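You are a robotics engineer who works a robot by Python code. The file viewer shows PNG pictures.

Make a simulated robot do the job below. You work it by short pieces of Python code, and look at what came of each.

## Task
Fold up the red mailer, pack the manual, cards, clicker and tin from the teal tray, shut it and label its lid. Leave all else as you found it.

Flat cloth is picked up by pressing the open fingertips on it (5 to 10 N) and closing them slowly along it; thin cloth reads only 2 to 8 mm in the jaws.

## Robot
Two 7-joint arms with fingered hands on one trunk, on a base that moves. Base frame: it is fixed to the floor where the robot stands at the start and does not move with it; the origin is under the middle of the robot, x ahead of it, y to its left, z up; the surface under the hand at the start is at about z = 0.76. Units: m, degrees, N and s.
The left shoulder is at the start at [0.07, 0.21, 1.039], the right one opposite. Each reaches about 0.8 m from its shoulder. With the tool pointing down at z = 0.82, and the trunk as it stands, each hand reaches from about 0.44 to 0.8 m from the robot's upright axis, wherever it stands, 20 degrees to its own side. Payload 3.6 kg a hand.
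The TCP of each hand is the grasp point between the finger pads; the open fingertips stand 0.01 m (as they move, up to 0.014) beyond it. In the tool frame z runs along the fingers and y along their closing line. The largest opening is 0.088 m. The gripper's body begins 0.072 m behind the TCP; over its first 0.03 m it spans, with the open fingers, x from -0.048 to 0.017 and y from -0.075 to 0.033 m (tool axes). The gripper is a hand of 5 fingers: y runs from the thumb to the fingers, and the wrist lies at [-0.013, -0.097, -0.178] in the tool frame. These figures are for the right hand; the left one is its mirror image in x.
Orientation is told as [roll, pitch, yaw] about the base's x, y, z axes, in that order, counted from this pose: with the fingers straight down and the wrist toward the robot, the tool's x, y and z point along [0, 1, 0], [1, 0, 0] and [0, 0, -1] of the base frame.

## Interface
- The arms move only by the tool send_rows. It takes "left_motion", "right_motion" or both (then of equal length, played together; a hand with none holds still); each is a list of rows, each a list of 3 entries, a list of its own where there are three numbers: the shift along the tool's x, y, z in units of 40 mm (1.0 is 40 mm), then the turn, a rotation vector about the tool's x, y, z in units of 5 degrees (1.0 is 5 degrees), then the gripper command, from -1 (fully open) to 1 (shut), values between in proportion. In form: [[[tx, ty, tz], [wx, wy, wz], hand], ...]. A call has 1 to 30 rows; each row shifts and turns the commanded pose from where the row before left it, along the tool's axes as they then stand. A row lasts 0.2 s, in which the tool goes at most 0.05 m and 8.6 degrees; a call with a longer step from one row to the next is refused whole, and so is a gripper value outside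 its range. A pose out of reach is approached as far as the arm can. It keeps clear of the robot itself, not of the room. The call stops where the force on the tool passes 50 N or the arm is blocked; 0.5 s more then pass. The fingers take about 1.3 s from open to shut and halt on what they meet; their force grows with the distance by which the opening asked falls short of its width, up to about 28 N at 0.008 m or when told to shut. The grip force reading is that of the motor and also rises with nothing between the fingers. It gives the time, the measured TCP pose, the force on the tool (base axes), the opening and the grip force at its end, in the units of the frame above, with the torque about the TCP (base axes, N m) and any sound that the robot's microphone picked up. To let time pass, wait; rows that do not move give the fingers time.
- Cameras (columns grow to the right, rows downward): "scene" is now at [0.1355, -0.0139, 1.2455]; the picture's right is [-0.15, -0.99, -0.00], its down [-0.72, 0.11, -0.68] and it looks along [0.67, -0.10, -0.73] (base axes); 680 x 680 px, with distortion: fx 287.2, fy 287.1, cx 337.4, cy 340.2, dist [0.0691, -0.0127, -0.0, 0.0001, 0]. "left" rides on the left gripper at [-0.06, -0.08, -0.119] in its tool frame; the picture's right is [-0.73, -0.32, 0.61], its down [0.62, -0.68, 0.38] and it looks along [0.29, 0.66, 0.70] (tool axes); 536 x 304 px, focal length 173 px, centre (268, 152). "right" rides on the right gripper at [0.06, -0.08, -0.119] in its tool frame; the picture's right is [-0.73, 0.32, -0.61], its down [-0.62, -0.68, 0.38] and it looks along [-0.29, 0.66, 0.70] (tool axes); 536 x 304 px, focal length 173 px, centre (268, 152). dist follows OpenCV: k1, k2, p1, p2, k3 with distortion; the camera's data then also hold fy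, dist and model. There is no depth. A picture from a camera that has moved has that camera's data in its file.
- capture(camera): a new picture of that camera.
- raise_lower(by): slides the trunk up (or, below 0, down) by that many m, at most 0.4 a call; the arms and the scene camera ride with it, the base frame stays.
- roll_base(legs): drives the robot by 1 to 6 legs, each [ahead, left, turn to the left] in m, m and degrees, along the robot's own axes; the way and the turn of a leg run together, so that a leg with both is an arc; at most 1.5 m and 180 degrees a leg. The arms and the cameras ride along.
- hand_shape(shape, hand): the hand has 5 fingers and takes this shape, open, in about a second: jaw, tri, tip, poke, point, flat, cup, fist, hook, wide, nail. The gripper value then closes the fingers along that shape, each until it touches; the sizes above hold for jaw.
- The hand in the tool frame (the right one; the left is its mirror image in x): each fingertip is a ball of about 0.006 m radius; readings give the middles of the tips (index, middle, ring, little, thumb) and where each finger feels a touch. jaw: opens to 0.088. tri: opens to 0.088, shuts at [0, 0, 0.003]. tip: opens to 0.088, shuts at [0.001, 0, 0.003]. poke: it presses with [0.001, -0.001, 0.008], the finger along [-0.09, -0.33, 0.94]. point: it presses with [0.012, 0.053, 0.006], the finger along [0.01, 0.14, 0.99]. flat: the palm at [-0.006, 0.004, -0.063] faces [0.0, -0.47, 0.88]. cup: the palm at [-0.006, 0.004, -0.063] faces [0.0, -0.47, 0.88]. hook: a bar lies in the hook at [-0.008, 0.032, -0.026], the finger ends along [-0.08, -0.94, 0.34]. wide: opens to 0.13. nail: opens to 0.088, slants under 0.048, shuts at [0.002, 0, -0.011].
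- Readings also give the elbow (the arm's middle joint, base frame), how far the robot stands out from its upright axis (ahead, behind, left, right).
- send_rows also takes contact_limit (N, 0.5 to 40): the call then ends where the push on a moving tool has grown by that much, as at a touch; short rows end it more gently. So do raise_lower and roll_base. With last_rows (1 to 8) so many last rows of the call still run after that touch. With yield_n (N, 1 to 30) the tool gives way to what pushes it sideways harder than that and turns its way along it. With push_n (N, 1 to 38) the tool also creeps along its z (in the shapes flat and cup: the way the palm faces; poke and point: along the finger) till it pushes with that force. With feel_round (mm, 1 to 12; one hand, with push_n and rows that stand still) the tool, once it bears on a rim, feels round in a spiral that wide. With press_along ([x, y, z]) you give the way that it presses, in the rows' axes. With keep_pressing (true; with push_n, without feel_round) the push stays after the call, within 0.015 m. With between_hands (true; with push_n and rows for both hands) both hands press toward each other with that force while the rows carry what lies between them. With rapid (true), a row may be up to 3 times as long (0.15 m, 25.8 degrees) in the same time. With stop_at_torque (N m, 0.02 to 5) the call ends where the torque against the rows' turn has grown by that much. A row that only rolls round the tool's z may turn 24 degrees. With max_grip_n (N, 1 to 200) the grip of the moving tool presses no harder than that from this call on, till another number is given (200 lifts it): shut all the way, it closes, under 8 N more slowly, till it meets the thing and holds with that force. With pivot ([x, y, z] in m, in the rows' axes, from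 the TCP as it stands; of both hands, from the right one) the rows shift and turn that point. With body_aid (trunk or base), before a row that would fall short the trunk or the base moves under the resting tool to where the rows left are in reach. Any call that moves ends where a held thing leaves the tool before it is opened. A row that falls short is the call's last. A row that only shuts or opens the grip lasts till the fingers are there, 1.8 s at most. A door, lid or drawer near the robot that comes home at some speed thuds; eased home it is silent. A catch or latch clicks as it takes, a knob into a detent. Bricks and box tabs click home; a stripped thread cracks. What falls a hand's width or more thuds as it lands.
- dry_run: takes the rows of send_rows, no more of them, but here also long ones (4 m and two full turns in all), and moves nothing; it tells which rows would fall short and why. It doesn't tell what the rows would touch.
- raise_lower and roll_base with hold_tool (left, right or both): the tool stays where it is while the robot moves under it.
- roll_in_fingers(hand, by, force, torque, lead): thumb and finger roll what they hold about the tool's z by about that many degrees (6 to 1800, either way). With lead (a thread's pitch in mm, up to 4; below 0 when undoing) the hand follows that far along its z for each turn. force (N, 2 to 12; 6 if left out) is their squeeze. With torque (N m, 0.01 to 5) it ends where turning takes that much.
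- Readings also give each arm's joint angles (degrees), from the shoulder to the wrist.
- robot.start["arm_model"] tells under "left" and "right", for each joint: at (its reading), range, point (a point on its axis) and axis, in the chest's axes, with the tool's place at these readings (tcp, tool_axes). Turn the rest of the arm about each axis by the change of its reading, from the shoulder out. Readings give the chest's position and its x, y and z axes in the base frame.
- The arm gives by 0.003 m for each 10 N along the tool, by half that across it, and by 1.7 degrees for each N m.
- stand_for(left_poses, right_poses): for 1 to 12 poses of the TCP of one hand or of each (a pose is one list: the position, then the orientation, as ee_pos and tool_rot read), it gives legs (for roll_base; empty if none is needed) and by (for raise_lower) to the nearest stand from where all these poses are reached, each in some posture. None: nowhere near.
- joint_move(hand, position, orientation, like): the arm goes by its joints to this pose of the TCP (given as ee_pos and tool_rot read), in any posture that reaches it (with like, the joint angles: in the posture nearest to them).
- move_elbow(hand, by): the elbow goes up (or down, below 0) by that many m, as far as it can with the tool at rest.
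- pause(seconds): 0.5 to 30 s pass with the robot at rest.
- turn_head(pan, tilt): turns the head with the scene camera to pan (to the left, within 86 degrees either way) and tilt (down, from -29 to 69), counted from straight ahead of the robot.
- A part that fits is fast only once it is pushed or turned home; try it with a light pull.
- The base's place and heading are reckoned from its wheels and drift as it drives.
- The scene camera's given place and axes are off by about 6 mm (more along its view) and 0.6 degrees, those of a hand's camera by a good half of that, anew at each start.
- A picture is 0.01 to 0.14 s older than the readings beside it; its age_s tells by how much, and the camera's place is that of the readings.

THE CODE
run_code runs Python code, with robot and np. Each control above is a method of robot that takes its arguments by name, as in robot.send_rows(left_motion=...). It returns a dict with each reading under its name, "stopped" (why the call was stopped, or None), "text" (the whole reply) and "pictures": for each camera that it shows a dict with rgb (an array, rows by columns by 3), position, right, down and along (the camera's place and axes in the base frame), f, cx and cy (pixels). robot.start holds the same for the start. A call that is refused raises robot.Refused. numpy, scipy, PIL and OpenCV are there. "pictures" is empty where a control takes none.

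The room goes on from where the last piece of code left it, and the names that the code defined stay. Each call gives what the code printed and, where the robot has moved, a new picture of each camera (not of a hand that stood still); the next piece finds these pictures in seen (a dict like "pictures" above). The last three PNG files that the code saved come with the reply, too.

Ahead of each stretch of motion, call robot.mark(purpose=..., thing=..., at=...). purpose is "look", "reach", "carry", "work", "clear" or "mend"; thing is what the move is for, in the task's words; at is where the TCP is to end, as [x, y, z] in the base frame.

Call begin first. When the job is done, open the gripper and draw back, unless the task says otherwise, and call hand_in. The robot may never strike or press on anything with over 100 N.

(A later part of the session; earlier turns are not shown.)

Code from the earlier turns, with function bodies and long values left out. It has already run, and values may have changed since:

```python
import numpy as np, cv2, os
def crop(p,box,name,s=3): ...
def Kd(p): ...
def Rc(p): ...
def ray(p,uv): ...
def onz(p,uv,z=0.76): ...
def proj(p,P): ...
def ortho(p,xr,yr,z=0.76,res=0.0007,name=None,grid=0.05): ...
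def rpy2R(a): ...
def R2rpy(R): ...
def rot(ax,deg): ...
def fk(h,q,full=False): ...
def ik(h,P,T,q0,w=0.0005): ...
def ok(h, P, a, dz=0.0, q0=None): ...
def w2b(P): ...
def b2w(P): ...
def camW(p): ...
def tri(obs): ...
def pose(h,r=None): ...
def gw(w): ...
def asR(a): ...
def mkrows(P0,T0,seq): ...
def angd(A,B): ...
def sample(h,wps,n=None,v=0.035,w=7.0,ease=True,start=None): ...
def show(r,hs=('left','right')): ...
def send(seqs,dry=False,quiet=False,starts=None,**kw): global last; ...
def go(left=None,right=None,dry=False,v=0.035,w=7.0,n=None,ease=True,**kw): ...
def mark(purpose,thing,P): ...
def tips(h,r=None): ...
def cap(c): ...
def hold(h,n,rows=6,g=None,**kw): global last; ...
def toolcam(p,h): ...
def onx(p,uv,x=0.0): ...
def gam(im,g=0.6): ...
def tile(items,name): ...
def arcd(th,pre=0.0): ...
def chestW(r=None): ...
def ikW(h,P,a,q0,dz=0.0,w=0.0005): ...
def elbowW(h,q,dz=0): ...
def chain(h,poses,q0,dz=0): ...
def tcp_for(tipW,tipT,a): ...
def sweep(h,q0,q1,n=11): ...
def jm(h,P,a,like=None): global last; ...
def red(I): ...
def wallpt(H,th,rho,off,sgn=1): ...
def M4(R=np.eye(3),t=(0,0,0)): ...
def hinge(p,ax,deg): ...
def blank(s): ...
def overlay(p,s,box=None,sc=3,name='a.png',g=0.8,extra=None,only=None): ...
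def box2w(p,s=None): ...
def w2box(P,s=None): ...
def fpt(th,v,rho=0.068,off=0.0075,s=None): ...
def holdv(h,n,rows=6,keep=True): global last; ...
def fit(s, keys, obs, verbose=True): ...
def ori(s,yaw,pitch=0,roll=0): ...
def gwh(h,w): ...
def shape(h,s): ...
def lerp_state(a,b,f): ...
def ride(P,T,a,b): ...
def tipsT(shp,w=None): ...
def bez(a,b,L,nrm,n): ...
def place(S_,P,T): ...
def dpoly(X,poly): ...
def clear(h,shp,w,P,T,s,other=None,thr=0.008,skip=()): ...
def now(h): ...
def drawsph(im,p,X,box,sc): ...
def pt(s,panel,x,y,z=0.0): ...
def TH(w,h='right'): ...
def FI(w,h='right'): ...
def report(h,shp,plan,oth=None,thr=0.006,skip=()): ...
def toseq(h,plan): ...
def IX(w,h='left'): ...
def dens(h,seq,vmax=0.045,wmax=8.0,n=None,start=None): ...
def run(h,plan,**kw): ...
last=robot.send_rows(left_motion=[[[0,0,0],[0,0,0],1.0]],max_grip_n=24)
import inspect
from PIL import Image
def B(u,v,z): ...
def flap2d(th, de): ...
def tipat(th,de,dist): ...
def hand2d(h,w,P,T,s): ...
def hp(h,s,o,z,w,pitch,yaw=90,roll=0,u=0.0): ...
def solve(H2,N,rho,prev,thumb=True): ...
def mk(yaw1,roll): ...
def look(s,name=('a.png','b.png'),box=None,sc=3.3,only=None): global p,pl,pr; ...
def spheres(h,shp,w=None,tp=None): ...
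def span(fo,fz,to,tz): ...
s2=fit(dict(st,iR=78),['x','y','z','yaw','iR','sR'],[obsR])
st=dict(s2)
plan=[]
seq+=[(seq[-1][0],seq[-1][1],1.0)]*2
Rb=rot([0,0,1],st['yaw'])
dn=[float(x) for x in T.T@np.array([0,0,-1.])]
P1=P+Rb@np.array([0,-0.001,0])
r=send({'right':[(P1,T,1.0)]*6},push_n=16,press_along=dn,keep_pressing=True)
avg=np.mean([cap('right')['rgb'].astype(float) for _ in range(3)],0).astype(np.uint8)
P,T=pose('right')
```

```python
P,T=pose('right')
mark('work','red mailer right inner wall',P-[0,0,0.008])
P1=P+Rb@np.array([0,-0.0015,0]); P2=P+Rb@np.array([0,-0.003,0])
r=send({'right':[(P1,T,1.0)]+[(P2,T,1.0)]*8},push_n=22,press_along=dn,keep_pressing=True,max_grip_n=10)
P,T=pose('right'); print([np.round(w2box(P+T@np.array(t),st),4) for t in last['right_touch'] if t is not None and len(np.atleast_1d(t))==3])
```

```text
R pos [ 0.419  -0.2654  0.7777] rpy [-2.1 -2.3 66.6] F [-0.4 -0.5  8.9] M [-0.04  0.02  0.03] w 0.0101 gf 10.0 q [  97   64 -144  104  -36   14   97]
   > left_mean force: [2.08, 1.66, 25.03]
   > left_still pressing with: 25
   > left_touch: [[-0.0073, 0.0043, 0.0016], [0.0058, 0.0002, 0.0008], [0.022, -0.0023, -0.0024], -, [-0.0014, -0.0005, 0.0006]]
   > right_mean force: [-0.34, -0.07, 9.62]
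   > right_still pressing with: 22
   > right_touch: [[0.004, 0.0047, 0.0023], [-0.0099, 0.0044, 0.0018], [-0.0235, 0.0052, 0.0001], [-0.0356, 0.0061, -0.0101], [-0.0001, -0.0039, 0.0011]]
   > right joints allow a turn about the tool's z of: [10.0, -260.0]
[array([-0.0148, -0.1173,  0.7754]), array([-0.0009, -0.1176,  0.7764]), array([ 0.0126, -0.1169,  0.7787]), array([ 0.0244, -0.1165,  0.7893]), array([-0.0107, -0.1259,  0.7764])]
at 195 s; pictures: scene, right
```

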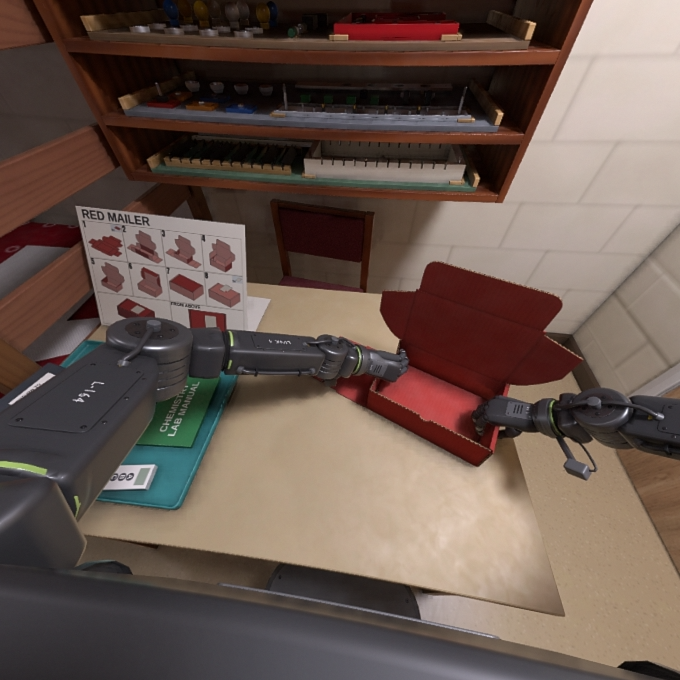

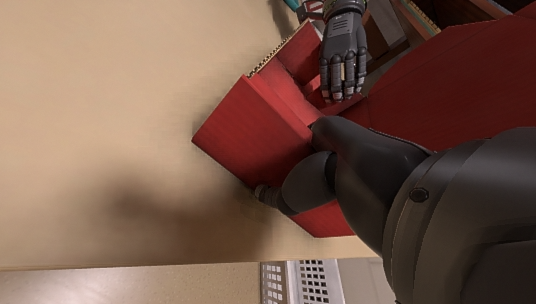

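```python
P,T=pose('right')
mark('work','red mailer right inner wall',P-[0,0,0.004])
r=send({'right':[(P,T,1.0)]*6},push_n=22,press_along=dn,keep_pressing=True)
P,T=pose('right'); print([np.round(w2box(P+T@np.array(t),st),4) for t in last['right_touch'] if t is not None and len(np.atleast_1d(t))==3])
avg=np.mean([cap('right')['rgb'].astype(float) for _ in range(3)],0).astype(np.uint8)
Image.fromarray(gam(avg,0.6)).crop((175,55,375,245)).resize((1200,1140),Image.LANCZOS).save('b.png')
avg=np.mean([cap('scene')['rgb'].astype(float) for _ in range(5)],0).astype(np.uint8)
Image.fromarray(gam(avg,0.5)).crop((440,365,530,475)).resize((1080,1320),Image.LANCZOS).save('a.png')
```

```text
R pos [ 0.4196 -0.2659  0.7741] rpy [-2.4 -2.1 66.6] F [ 0.2  1.4 20.2] M [-0.23 -0.06  0.11] w 0.0101 gf 10.0 q [  96   63 -143  104  -36   14   96]
   > left_mean force: [3.05, 1.13, 24.39]
   > left_still pressing with: 25
   > left_touch: [[-0.0082, 0.0042, 0.0018], [0.0072, 0.0007, 0.0009], [0.0224, -0.0018, -0.003], -, [-0.0005, -0.0012, -0.0004]]
   > right_mean force: [-0.39, 0.2, 16.49]
   > right_still pressing with: 22
   > right_touch: [[0.0046, 0.0051, 0.0027], [-0.0087, 0.0047, 0.0017], [-0.0233, 0.0057, -0.0004], [-0.0359, 0.0048, -0.0097], [-0.0001, -0.0048, 0.0017]]
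   > right joints allow a turn about the tool's z of: [10.0, -260.0]
[array([-0.0146, -0.1172,  0.7714]), array([-0.0014, -0.1176,  0.7729]), array([ 0.0131, -0.1168,  0.7757]), array([ 0.0253, -0.118 ,  0.7855]), array([-0.01  , -0.1271,  0.7722])]
at 196 s; pictures: scene, b.png, a.png
```

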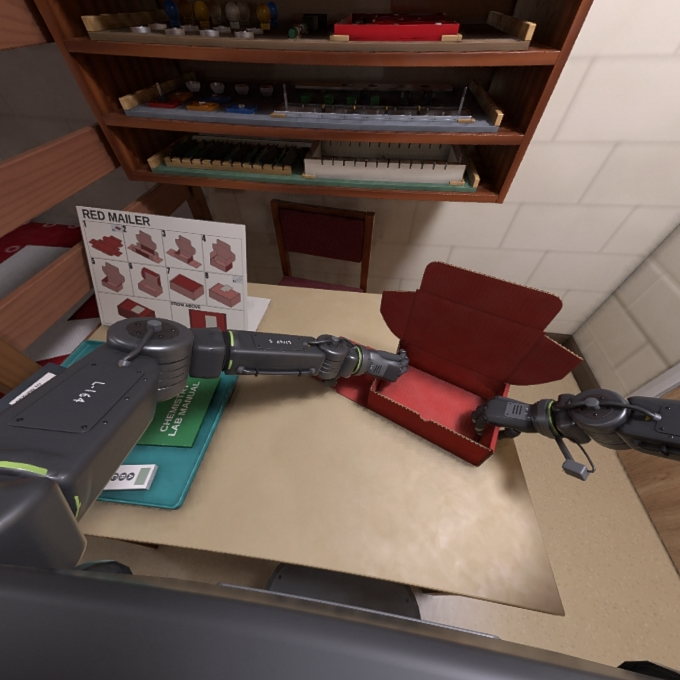

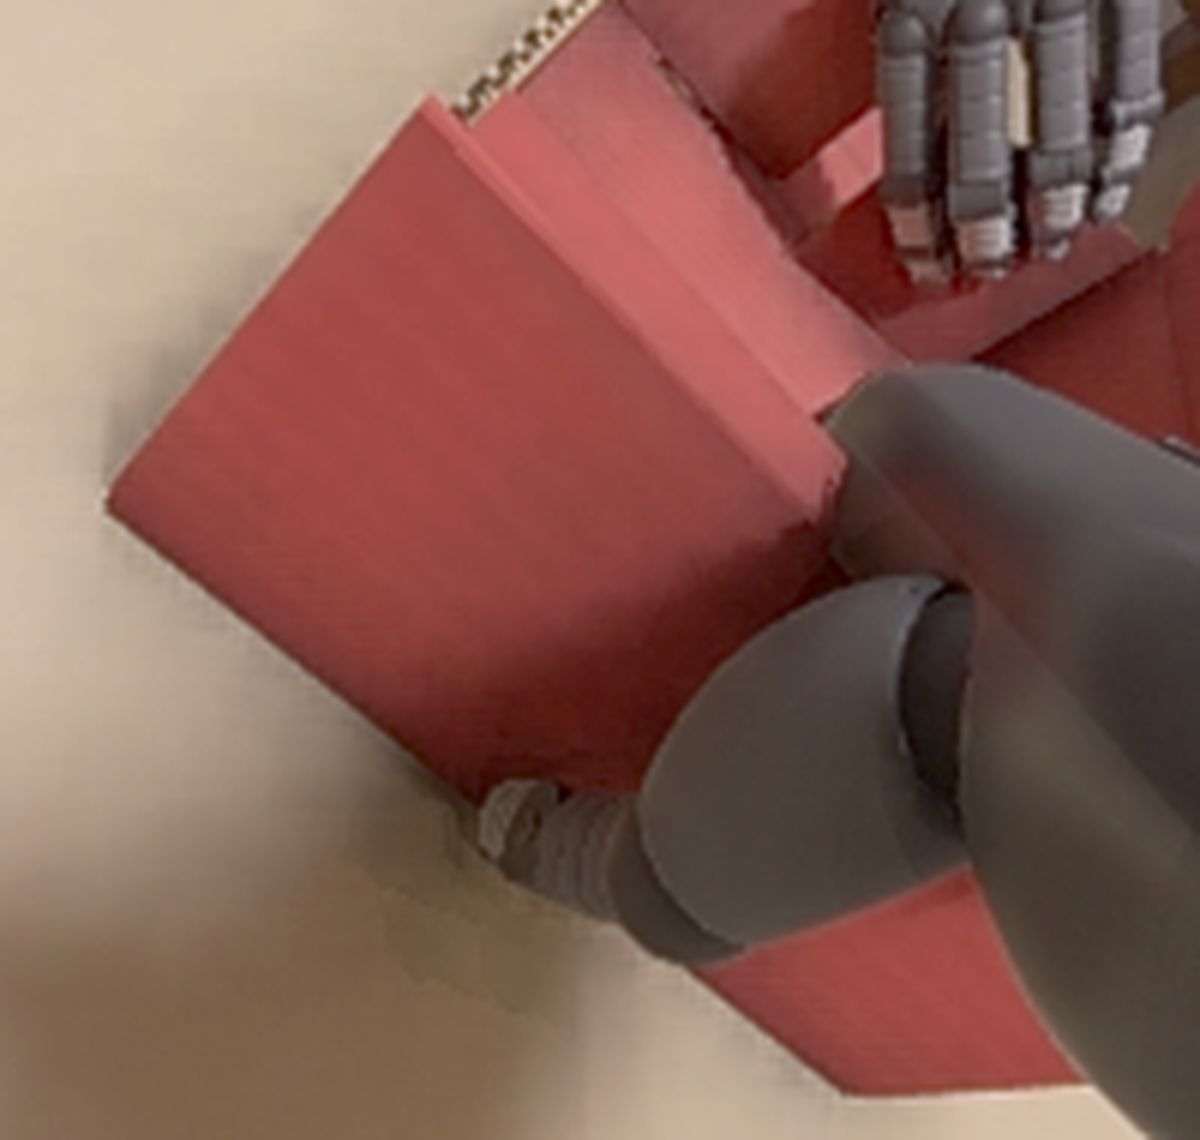

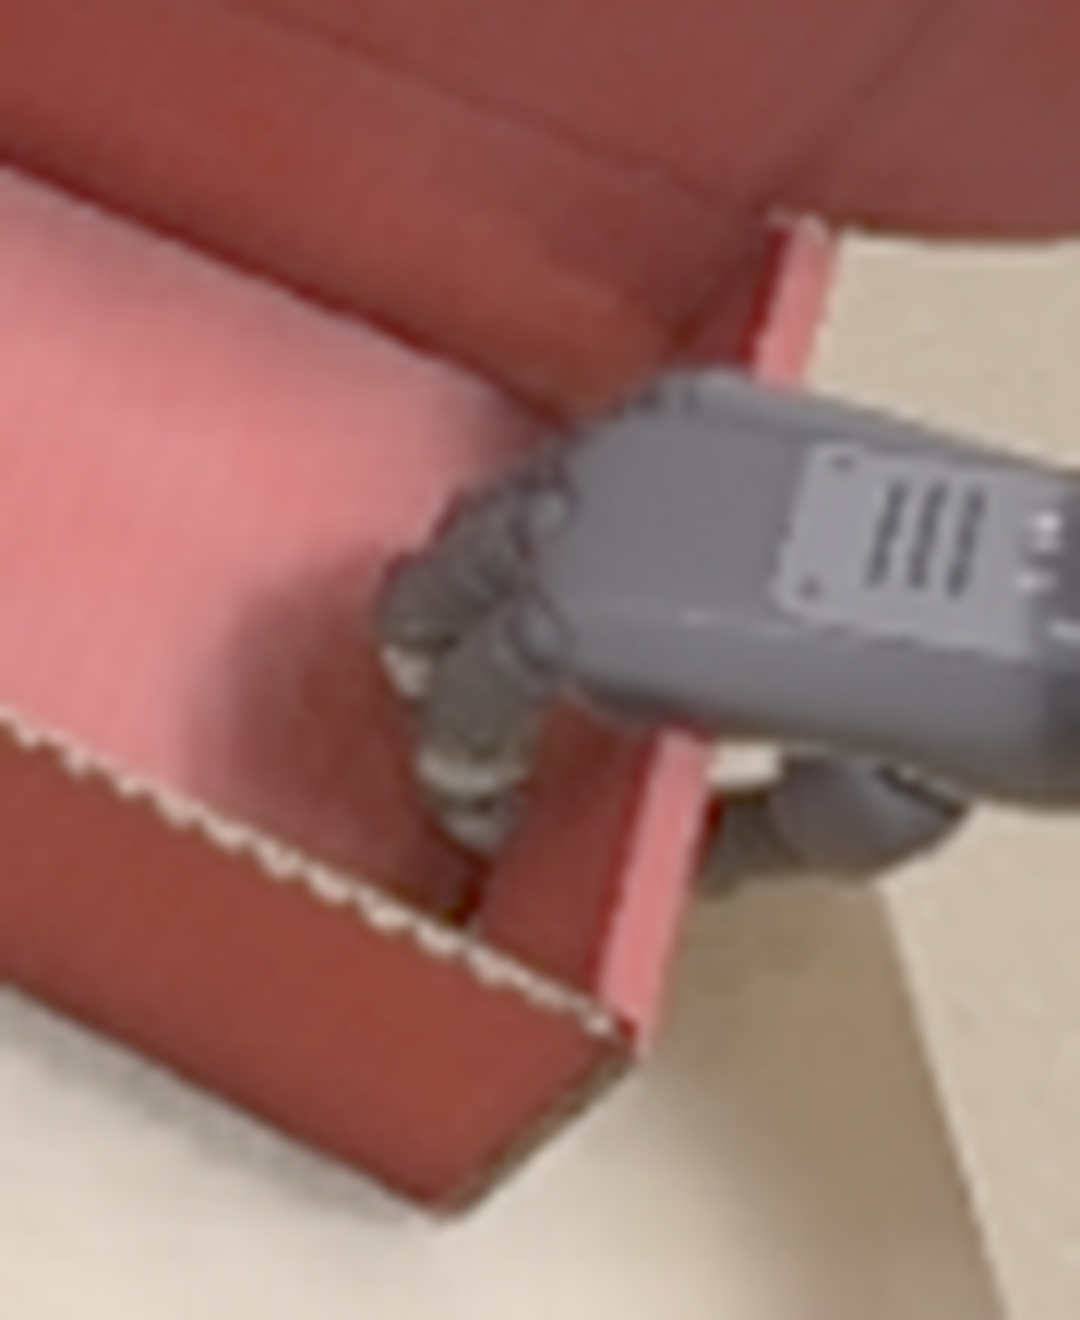

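```python
P,T=pose('right')
mark('work','red mailer right inner wall',P)
r=send({'right':[(P,T,1.0)]*8},push_n=34,press_along=dn,keep_pressing=True,max_grip_n=200)
P,T=pose('right'); print([np.round(w2box(P+T@np.array(t),st),4) for t in last['right_touch'] if t is not None and len(np.atleast_1d(t))==3])
print([k for k in r.keys() if not k.startswith(('left','right'))])
avg=np.mean([cap('right')['rgb'].astype(float) for _ in range(3)],0).astype(np.uint8)
Image.fromarray(gam(avg,0.6)).crop((175,55,375,245)).resize((1200,1140),Image.LANCZOS).save('b.png')
```

```text
R pos [ 0.4196 -0.2657  0.7727] rpy [-2.6 -2.  66.9] F [-1.5 -0.7 32.7] M [-0.32  0.03  0.23] w 0.0066 gf 27.9 q [  96   63 -143  104  -36   14   96]
   > left_mean force: [6.2, 0.58, 23.94]
   > left_still pressing with: 25
   > left_touch: [[-0.0081, 0.0038, 0.002], [0.0074, 0.0002, 0.0007], [0.0225, -0.0022, -0.0028], -, [-0.0006, -0.0015, 0.0004]]
   > right_mean force: [-1.6, -0.17, 31.75]
   > right_still pressing with: 34
   > right_touch: [[0.0039, 0.0036, 0.0027], [-0.0082, 0.0033, 0.0016], [-0.0229, 0.0038, 0.0003], [-0.037, 0.0056, -0.0095], [-0.0002, -0.0044, 0.0007]]
   > right joints allow a turn about the tool's z of: [10.0, -260.0]
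[array([-0.014 , -0.1185,  0.77  ]), array([-0.0019, -0.1188,  0.7716]), array([ 0.0127, -0.1183,  0.7736]), array([ 0.0263, -0.1168,  0.7841]), array([-0.0099, -0.1266,  0.7719])]
['stopped', 'text', 't', 'trunk travel left (down, up)', 'robot x, y, heading', 'stands out', 'chest position', 'chest axes', 'head pan, tilt', 'pictures']
at 198 s; pictures: scene, right, b.png
```

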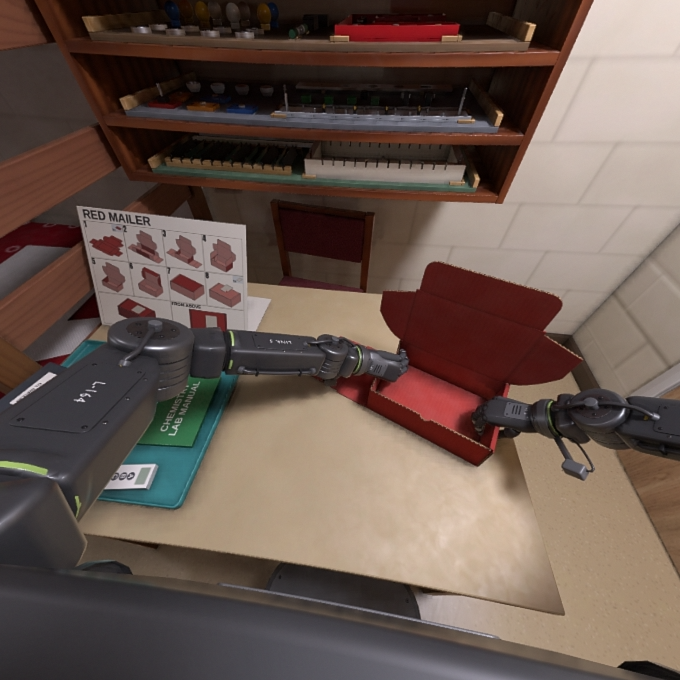

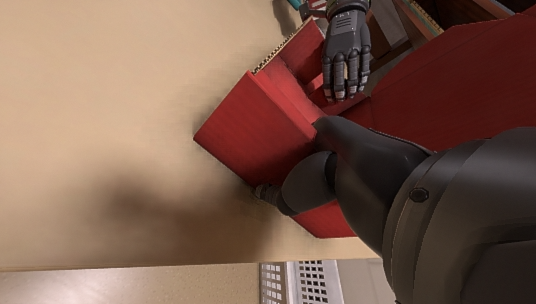

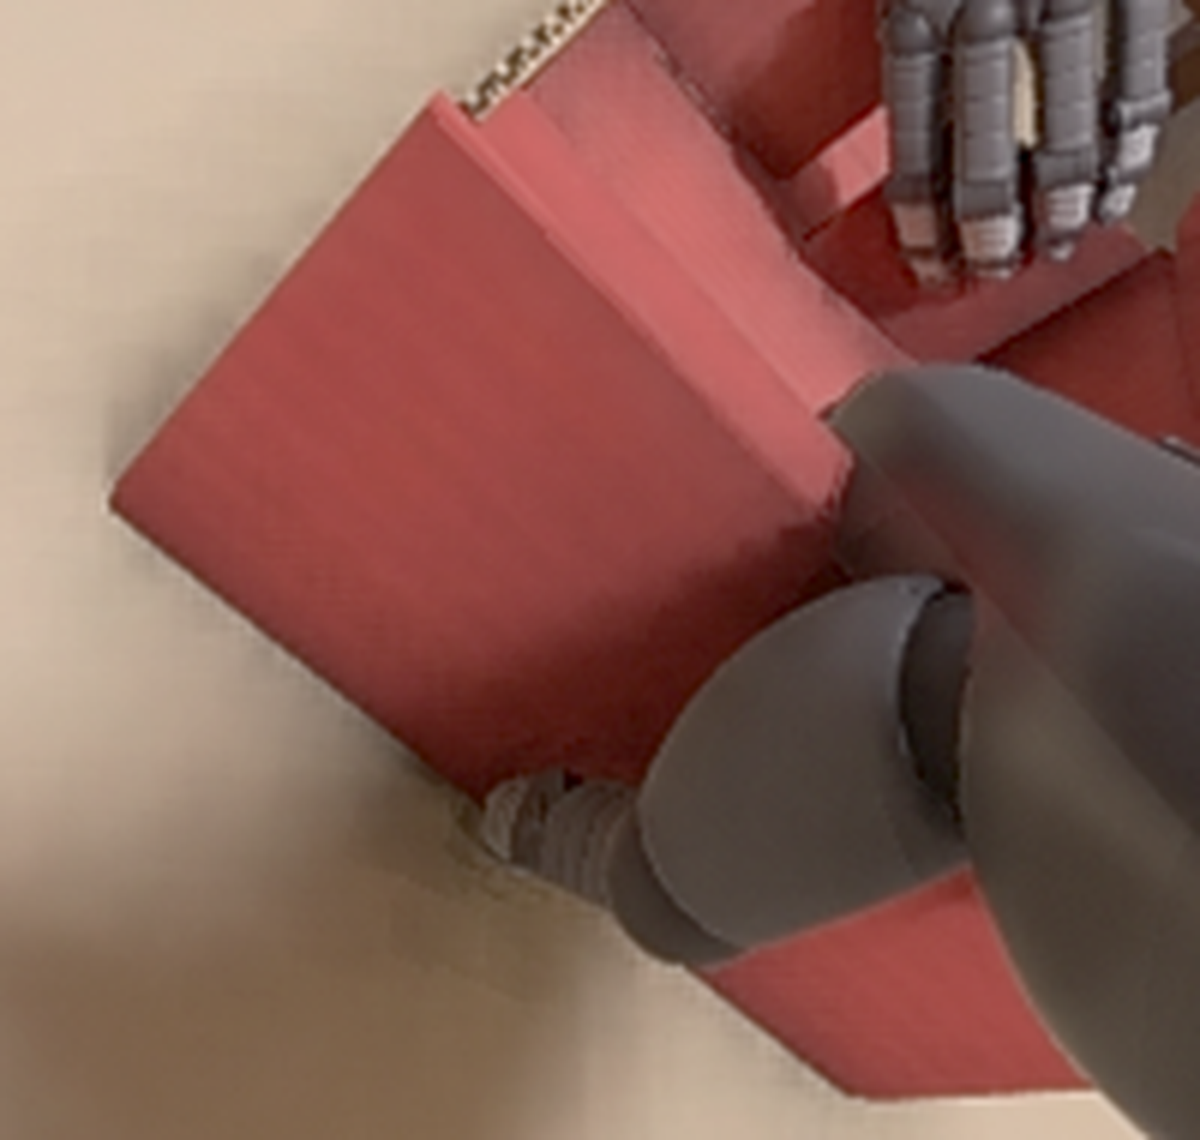

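```python
P,T=pose('right')
def BV(du,dv,dz): return Rb@np.array([du,dv,0])+[0,0,dz]
seq=[(P+BV(0,0.002,0.002),T,gwh('right',0.018)),(P+BV(0,0.005,0.008),T,gwh('right',0.026)),(P+BV(0,0.009,0.018),T,gwh('right',0.034)),(P+BV(0,0.011,0.028),T,gwh('right',0.038)),(P+BV(0,0.011,0.030),T,gwh('right',0.038))]
mark('clear','red mailer right inner wall',seq[-1][0])
r=send({'right':seq})
P,T=pose('right'); print([np.round(w2box(P+T@np.array(t),st),4) for t in last['right_fingertips']])
avg=np.mean([cap('right')['rgb'].astype(float) for _ in range(3)],0).astype(np.uint8)
Image.fromarray(gam(avg,0.6)).crop((165,65,365,255)).resize((1200,1140),Image.LANCZOS).save('b.png')
avg=np.mean([cap('scene')['rgb'].astype(float) for _ in range(5)],0).astype(np.uint8)
Image.fromarray(gam(avg,0.5)).crop((440,365,530,475)).resize((1080,1320),Image.LANCZOS).save('a.png')
```

```text
R pos [ 0.4224 -0.2555  0.7903] rpy [-1.9 -2.3 66.5] F [ 0.8  0.2 -0.4] M [0.03 0.02 0.  ] w 0.0402 gf 0.0 q [ 100   64 -143  107  -46   15  109]
   > left_still pressing with: 25
   > left_touch: [[-0.0074, 0.0032, 0.002], [0.0069, 0.0002, 0.001], [0.0216, -0.0016, -0.0023], -, [-0.0008, -0.0007, -0.0005]]
   > right_touch: [[0.005, 0.0216, 0.0046], -, -, -, -]
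   > right joints allow a turn about the tool's z of: [0.0, -270.0]
[array([-0.016 , -0.0864,  0.7887]), array([-0.0025, -0.0854,  0.7888]), array([ 0.0114, -0.0852,  0.7917]), array([ 0.0232, -0.0854,  0.8037]), array([-0.012 , -0.1374,  0.7877])]
at 200 s; pictures: scene, right, b.png, a.png
```

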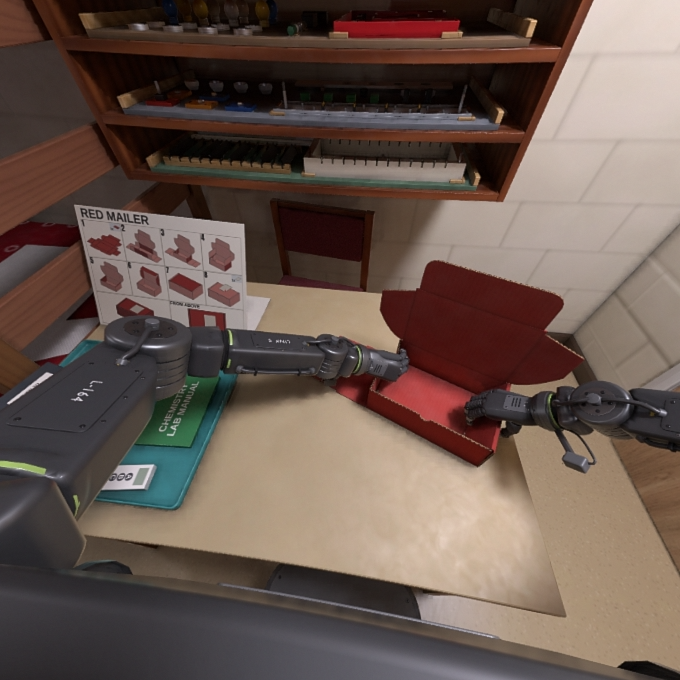

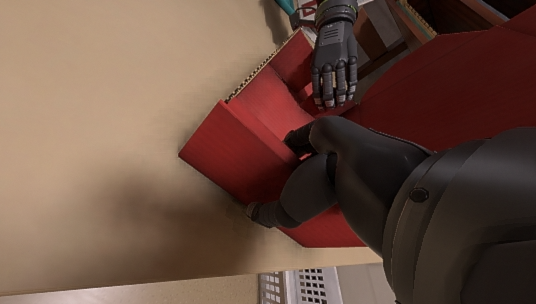

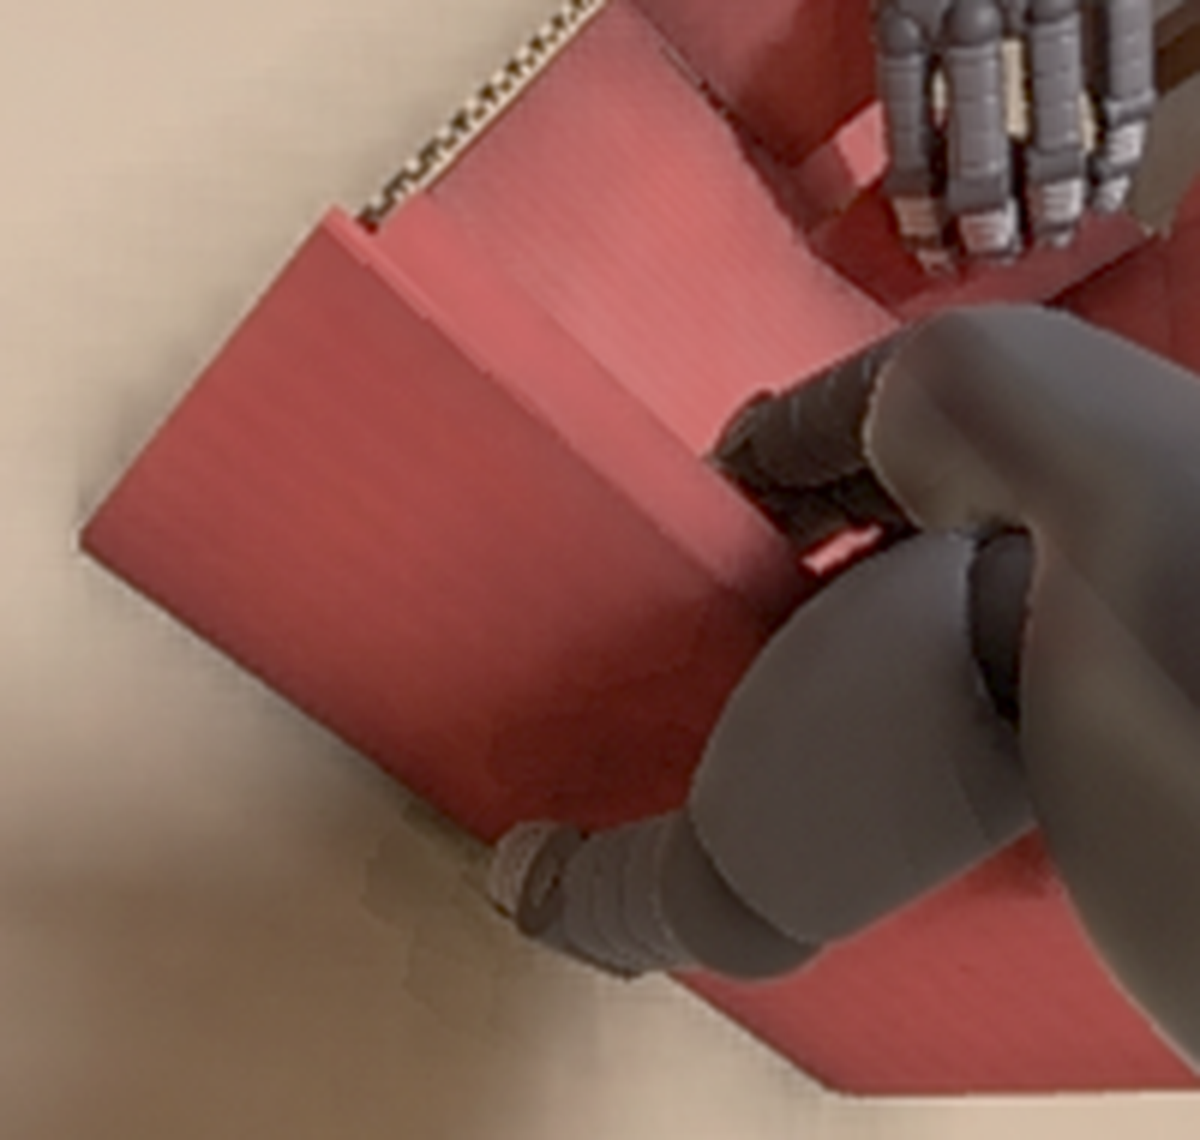

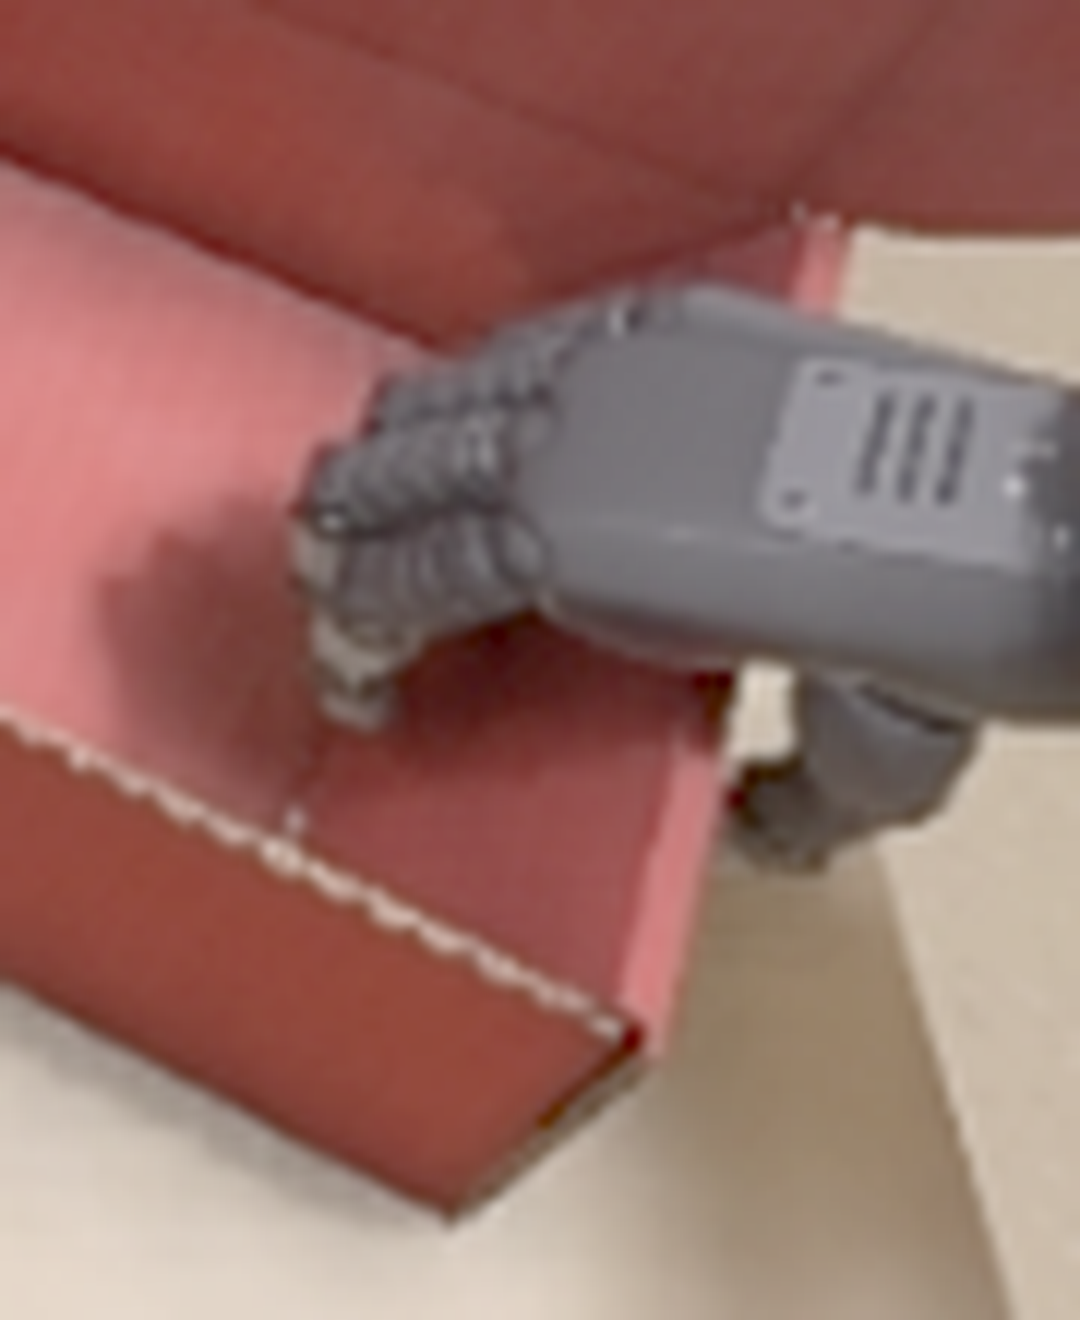

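```python
pr=cap('right'); p=cap('scene'); p['position']=p['position']+np.array([0.011,0,0])
f6=lambda u,v,x0=165,y0=65:np.array([u/6+x0-0.5,v/6+y0-0.5])
A=onz(pr,f6(80,540),0.7600)[0]; Bk=onz(pr,f6(835,1092),0.7600)[0]
print(A,Bk,np.linalg.norm(A-Bk),np.degrees(np.arctan2(*(Bk-A)[1::-1])),np.round(w2box(A,st),4),np.round(w2box(Bk,st),4),'cam',np.round(w2box(pr['position'],st),4))
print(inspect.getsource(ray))
def onplane(pc,uv,axis,val,s):
    d=np.array(ray(pc,uv)).reshape(-1)[:3]; o=w2box(pc['position'],s); d=rot([0,0,1],-s['yaw'])@d
    return o+d*(val-o[axis])/d[axis]
for nm,uv in (('outer top corner',(330,208)),('strip outer end',(378,232)),('strip inner end',(420,190)),('frontwall end outer',(355,213)),('frontwall end inner',(378,228)),('fw far outer',(570,0)),('fw far inner',(610,0))):
    print(nm,[np.round(onplane(pr,f6(*uv),2,z,st),4) for z in (0.835,0.839,0.843)])
avg=np.mean([cap('right')['rgb'].astype(float) for _ in range(4)],0).astype(np.uint8)
Image.fromarray(gam(avg,0.7)).crop((205,75,265,125)).resize((1200,1000),Image.LANCZOS).save('b.png')
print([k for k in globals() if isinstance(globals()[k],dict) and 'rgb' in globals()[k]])
```

```text
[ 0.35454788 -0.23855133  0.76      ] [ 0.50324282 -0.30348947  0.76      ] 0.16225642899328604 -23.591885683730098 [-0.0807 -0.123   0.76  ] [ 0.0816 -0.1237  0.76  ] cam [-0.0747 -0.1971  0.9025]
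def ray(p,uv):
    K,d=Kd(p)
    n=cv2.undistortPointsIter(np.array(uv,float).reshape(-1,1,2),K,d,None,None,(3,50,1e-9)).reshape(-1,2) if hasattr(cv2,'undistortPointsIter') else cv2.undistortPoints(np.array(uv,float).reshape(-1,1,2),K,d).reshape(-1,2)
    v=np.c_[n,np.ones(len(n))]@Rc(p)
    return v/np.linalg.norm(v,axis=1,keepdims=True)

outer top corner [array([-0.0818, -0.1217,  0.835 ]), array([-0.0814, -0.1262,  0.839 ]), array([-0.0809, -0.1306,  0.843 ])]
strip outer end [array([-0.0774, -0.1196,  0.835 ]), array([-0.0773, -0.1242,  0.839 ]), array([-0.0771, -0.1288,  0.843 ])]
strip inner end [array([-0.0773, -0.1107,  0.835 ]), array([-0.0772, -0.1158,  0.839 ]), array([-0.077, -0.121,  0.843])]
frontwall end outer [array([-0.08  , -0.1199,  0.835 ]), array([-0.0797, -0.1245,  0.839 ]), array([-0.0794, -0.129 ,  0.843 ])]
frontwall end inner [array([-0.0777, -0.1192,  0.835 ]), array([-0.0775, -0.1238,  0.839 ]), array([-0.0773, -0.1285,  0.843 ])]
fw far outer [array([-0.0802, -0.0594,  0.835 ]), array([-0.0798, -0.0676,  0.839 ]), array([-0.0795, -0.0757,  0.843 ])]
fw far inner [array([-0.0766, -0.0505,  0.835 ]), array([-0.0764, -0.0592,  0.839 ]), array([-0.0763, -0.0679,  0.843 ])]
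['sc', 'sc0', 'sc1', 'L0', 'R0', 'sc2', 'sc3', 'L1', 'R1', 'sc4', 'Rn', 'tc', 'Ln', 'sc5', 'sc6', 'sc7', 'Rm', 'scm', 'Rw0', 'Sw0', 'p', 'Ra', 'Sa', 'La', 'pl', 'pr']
at 200 s; pictures: b.png
```

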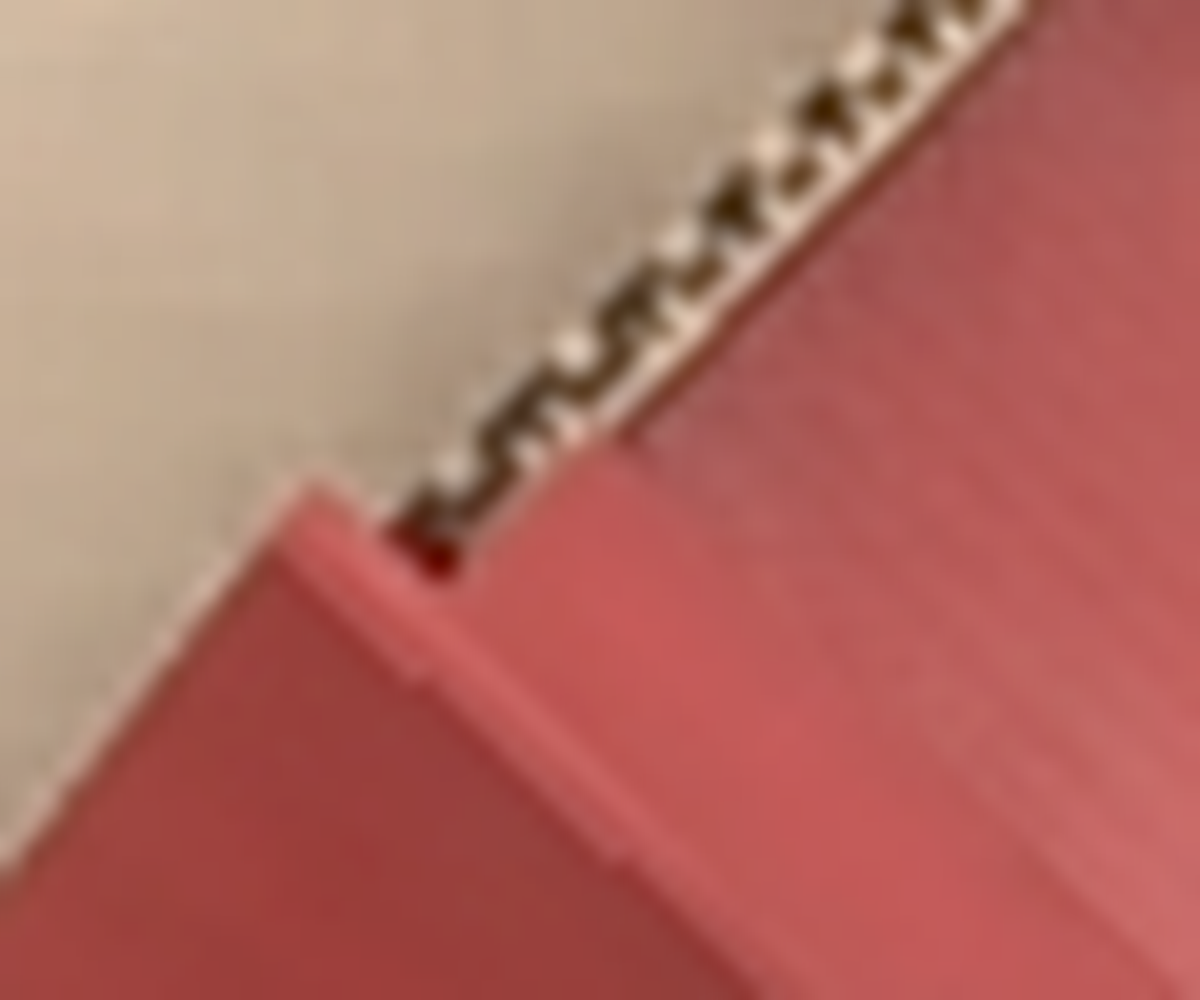

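```python
P,T=pose('left')
seq=[(P+[0,0,dz],T,1.0) for dz in (0.003,0.006,0.0085,0.0085)]
mark('work','red mailer long walls',P+[0,0,0.004])
r=send({'left':seq}); show(r,('right',))
pr=cap('right')
avg=np.mean([cap('right')['rgb'].astype(float) for _ in range(4)],0).astype(np.uint8)
Image.fromarray(gam(avg,0.7)).crop((205,75,265,125)).resize((1200,1000),Image.LANCZOS).save('b.png')
avg=np.mean([cap('scene')['rgb'].astype(float) for _ in range(5)],0).astype(np.uint8)
Image.fromarray(gam(avg,0.5)).crop((440,365,530,475)).resize((1080,1320),Image.LANCZOS).save('a.png')
```

```text
L pos [ 0.557  -0.075   0.8032] rpy [  59.7    2.2 -118.9] F [1.1 1.9 5.5] M [0.12 0.22 0.1 ] w 0.0051 gf 24.1 q [  67   22 -105   80   -9    4    6]
   > left_touch: [[-0.0083, 0.0044, 0.0022], [0.0068, -0.0006, 0.0014], [0.0223, -0.002, -0.0024], -, [-0.0005, -0.0005, 0.0]]
   > right_touch: [[0.0049, 0.0197, 0.0053], -, -, -, -]
   > left joints allow a turn about the tool's z of: [50.0, -90.0]
R pos [ 0.4243 -0.2562  0.7902] rpy [-1.8 -2.3 66.5] F [ 0.3 -0.1  0.1] M [-0.01  0.   -0.01] w 0.039 gf 0.0 q [ 100   64 -143  107  -46   15  109]
   > left_touch: [[-0.0083, 0.0044, 0.0022], [0.0068, -0.0006, 0.0014], [0.0223, -0.002, -0.0024], -, [-0.0005, -0.0005, 0.0]]
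   > right_touch: [[0.0049, 0.0197, 0.0053], -, -, -, -]
   > left joints allow a turn about the tool's z of: [50.0, -90.0]
at 201 s; pictures: scene, b.png, a.png
```

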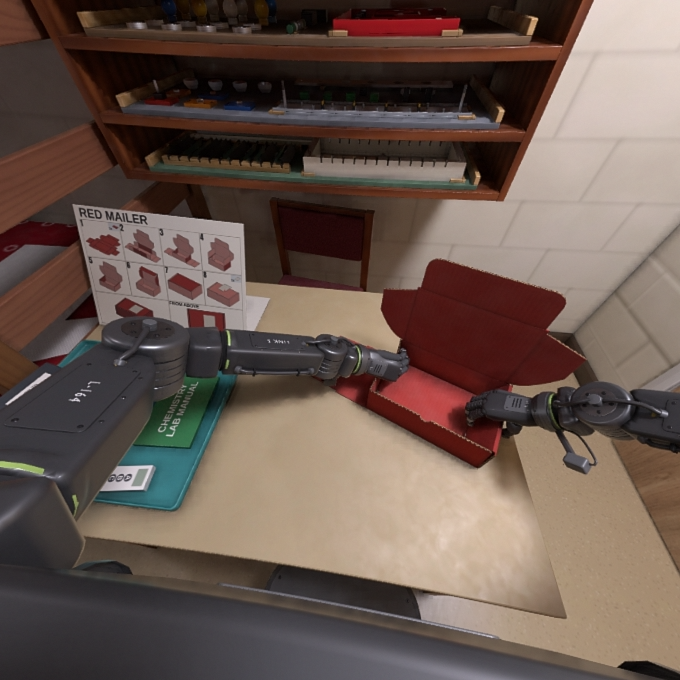

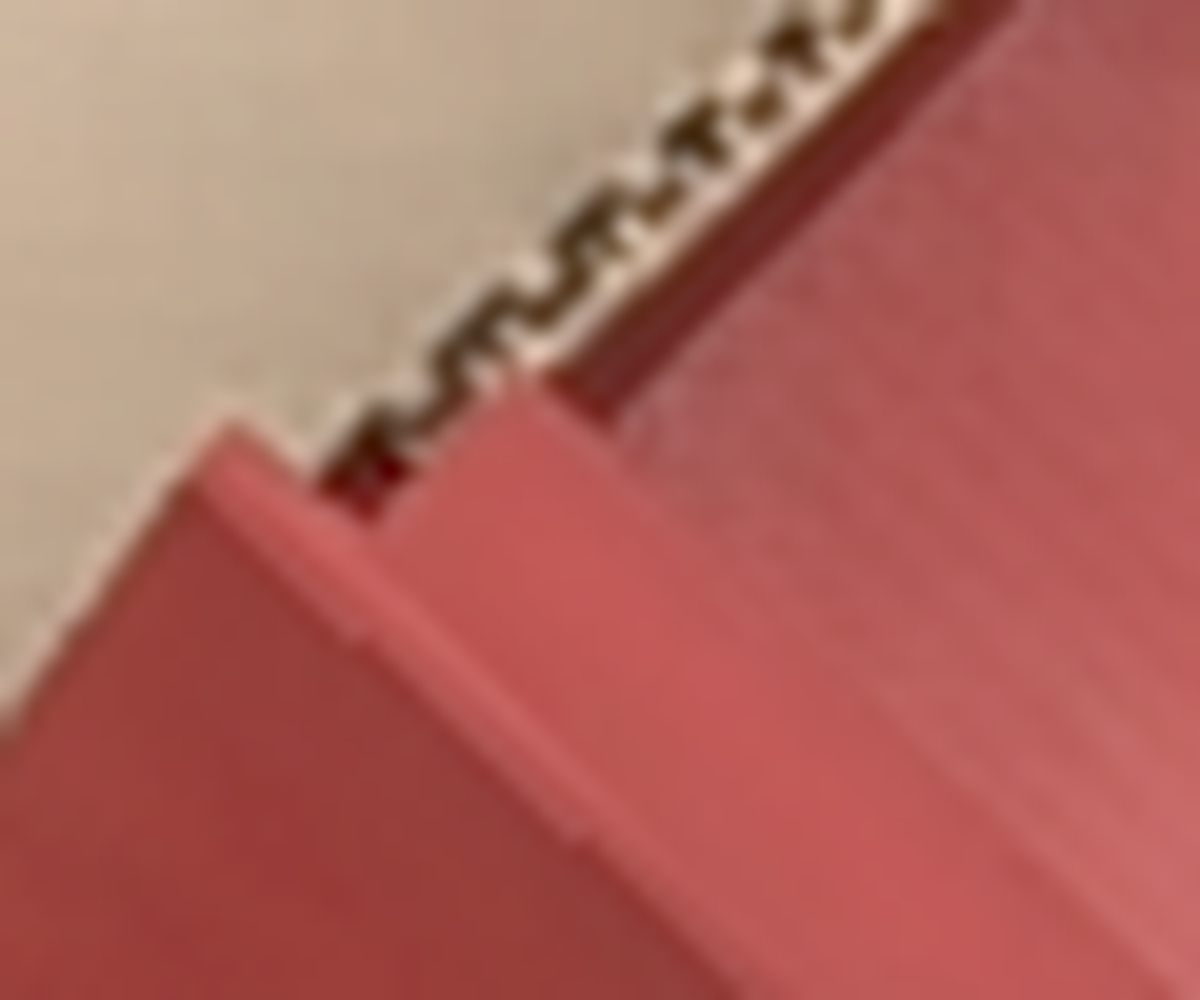

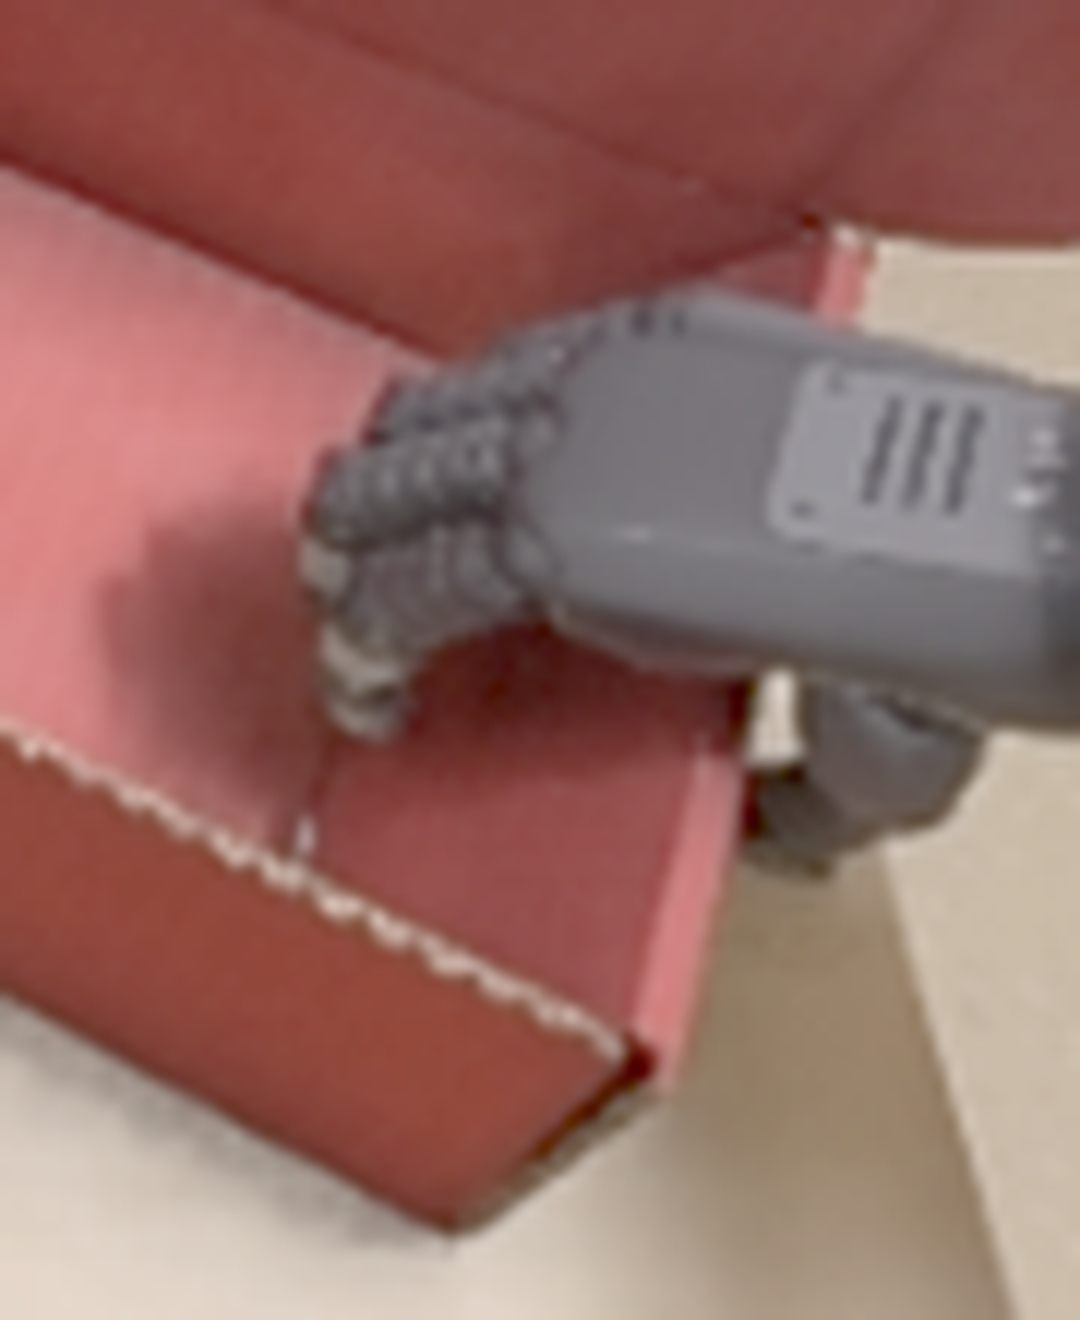

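```python
P,T=pose('left')
seq=[(P+[0,0,dz],T,1.0) for dz in (0.002,0.004,0.004)]
mark('work','red mailer long walls',P+[0,0,0.003])
r=send({'left':seq})
pr=cap('right')
avg=np.mean([cap('right')['rgb'].astype(float) for _ in range(4)],0).astype(np.uint8)
Image.fromarray(gam(avg,0.7)).crop((200,70,260,120)).resize((1200,1000),Image.LANCZOS).save('b.png')
avg=np.mean([cap('scene')['rgb'].astype(float) for _ in range(5)],0).astype(np.uint8)
Image.fromarray(gam(avg,0.5)).crop((440,365,530,475)).resize((1080,1320),Image.LANCZOS).save('a.png')
```

```text
L pos [ 0.557  -0.0766  0.8055] rpy [  59.9    2.2 -119. ] F [ 0.6 -0.4  0.6] M [ 0.04  0.05 -0.02] w 0.0049 gf 17.2 q [  67   22 -105   80   -9    4    5]
   > left_touch: [[-0.005, 0.0029, 0.002], [0.0081, 0.0017, 0.0011], [0.0232, -0.0005, -0.0024], -, [-0.0003, -0.0002, 0.001]]
   > right_touch: [[0.0047, 0.02, 0.0052], -, -, -, -]
   > left joints allow a turn about the tool's z of: [50.0, -90.0]
at 202 s; pictures: scene, b.png, a.png
```

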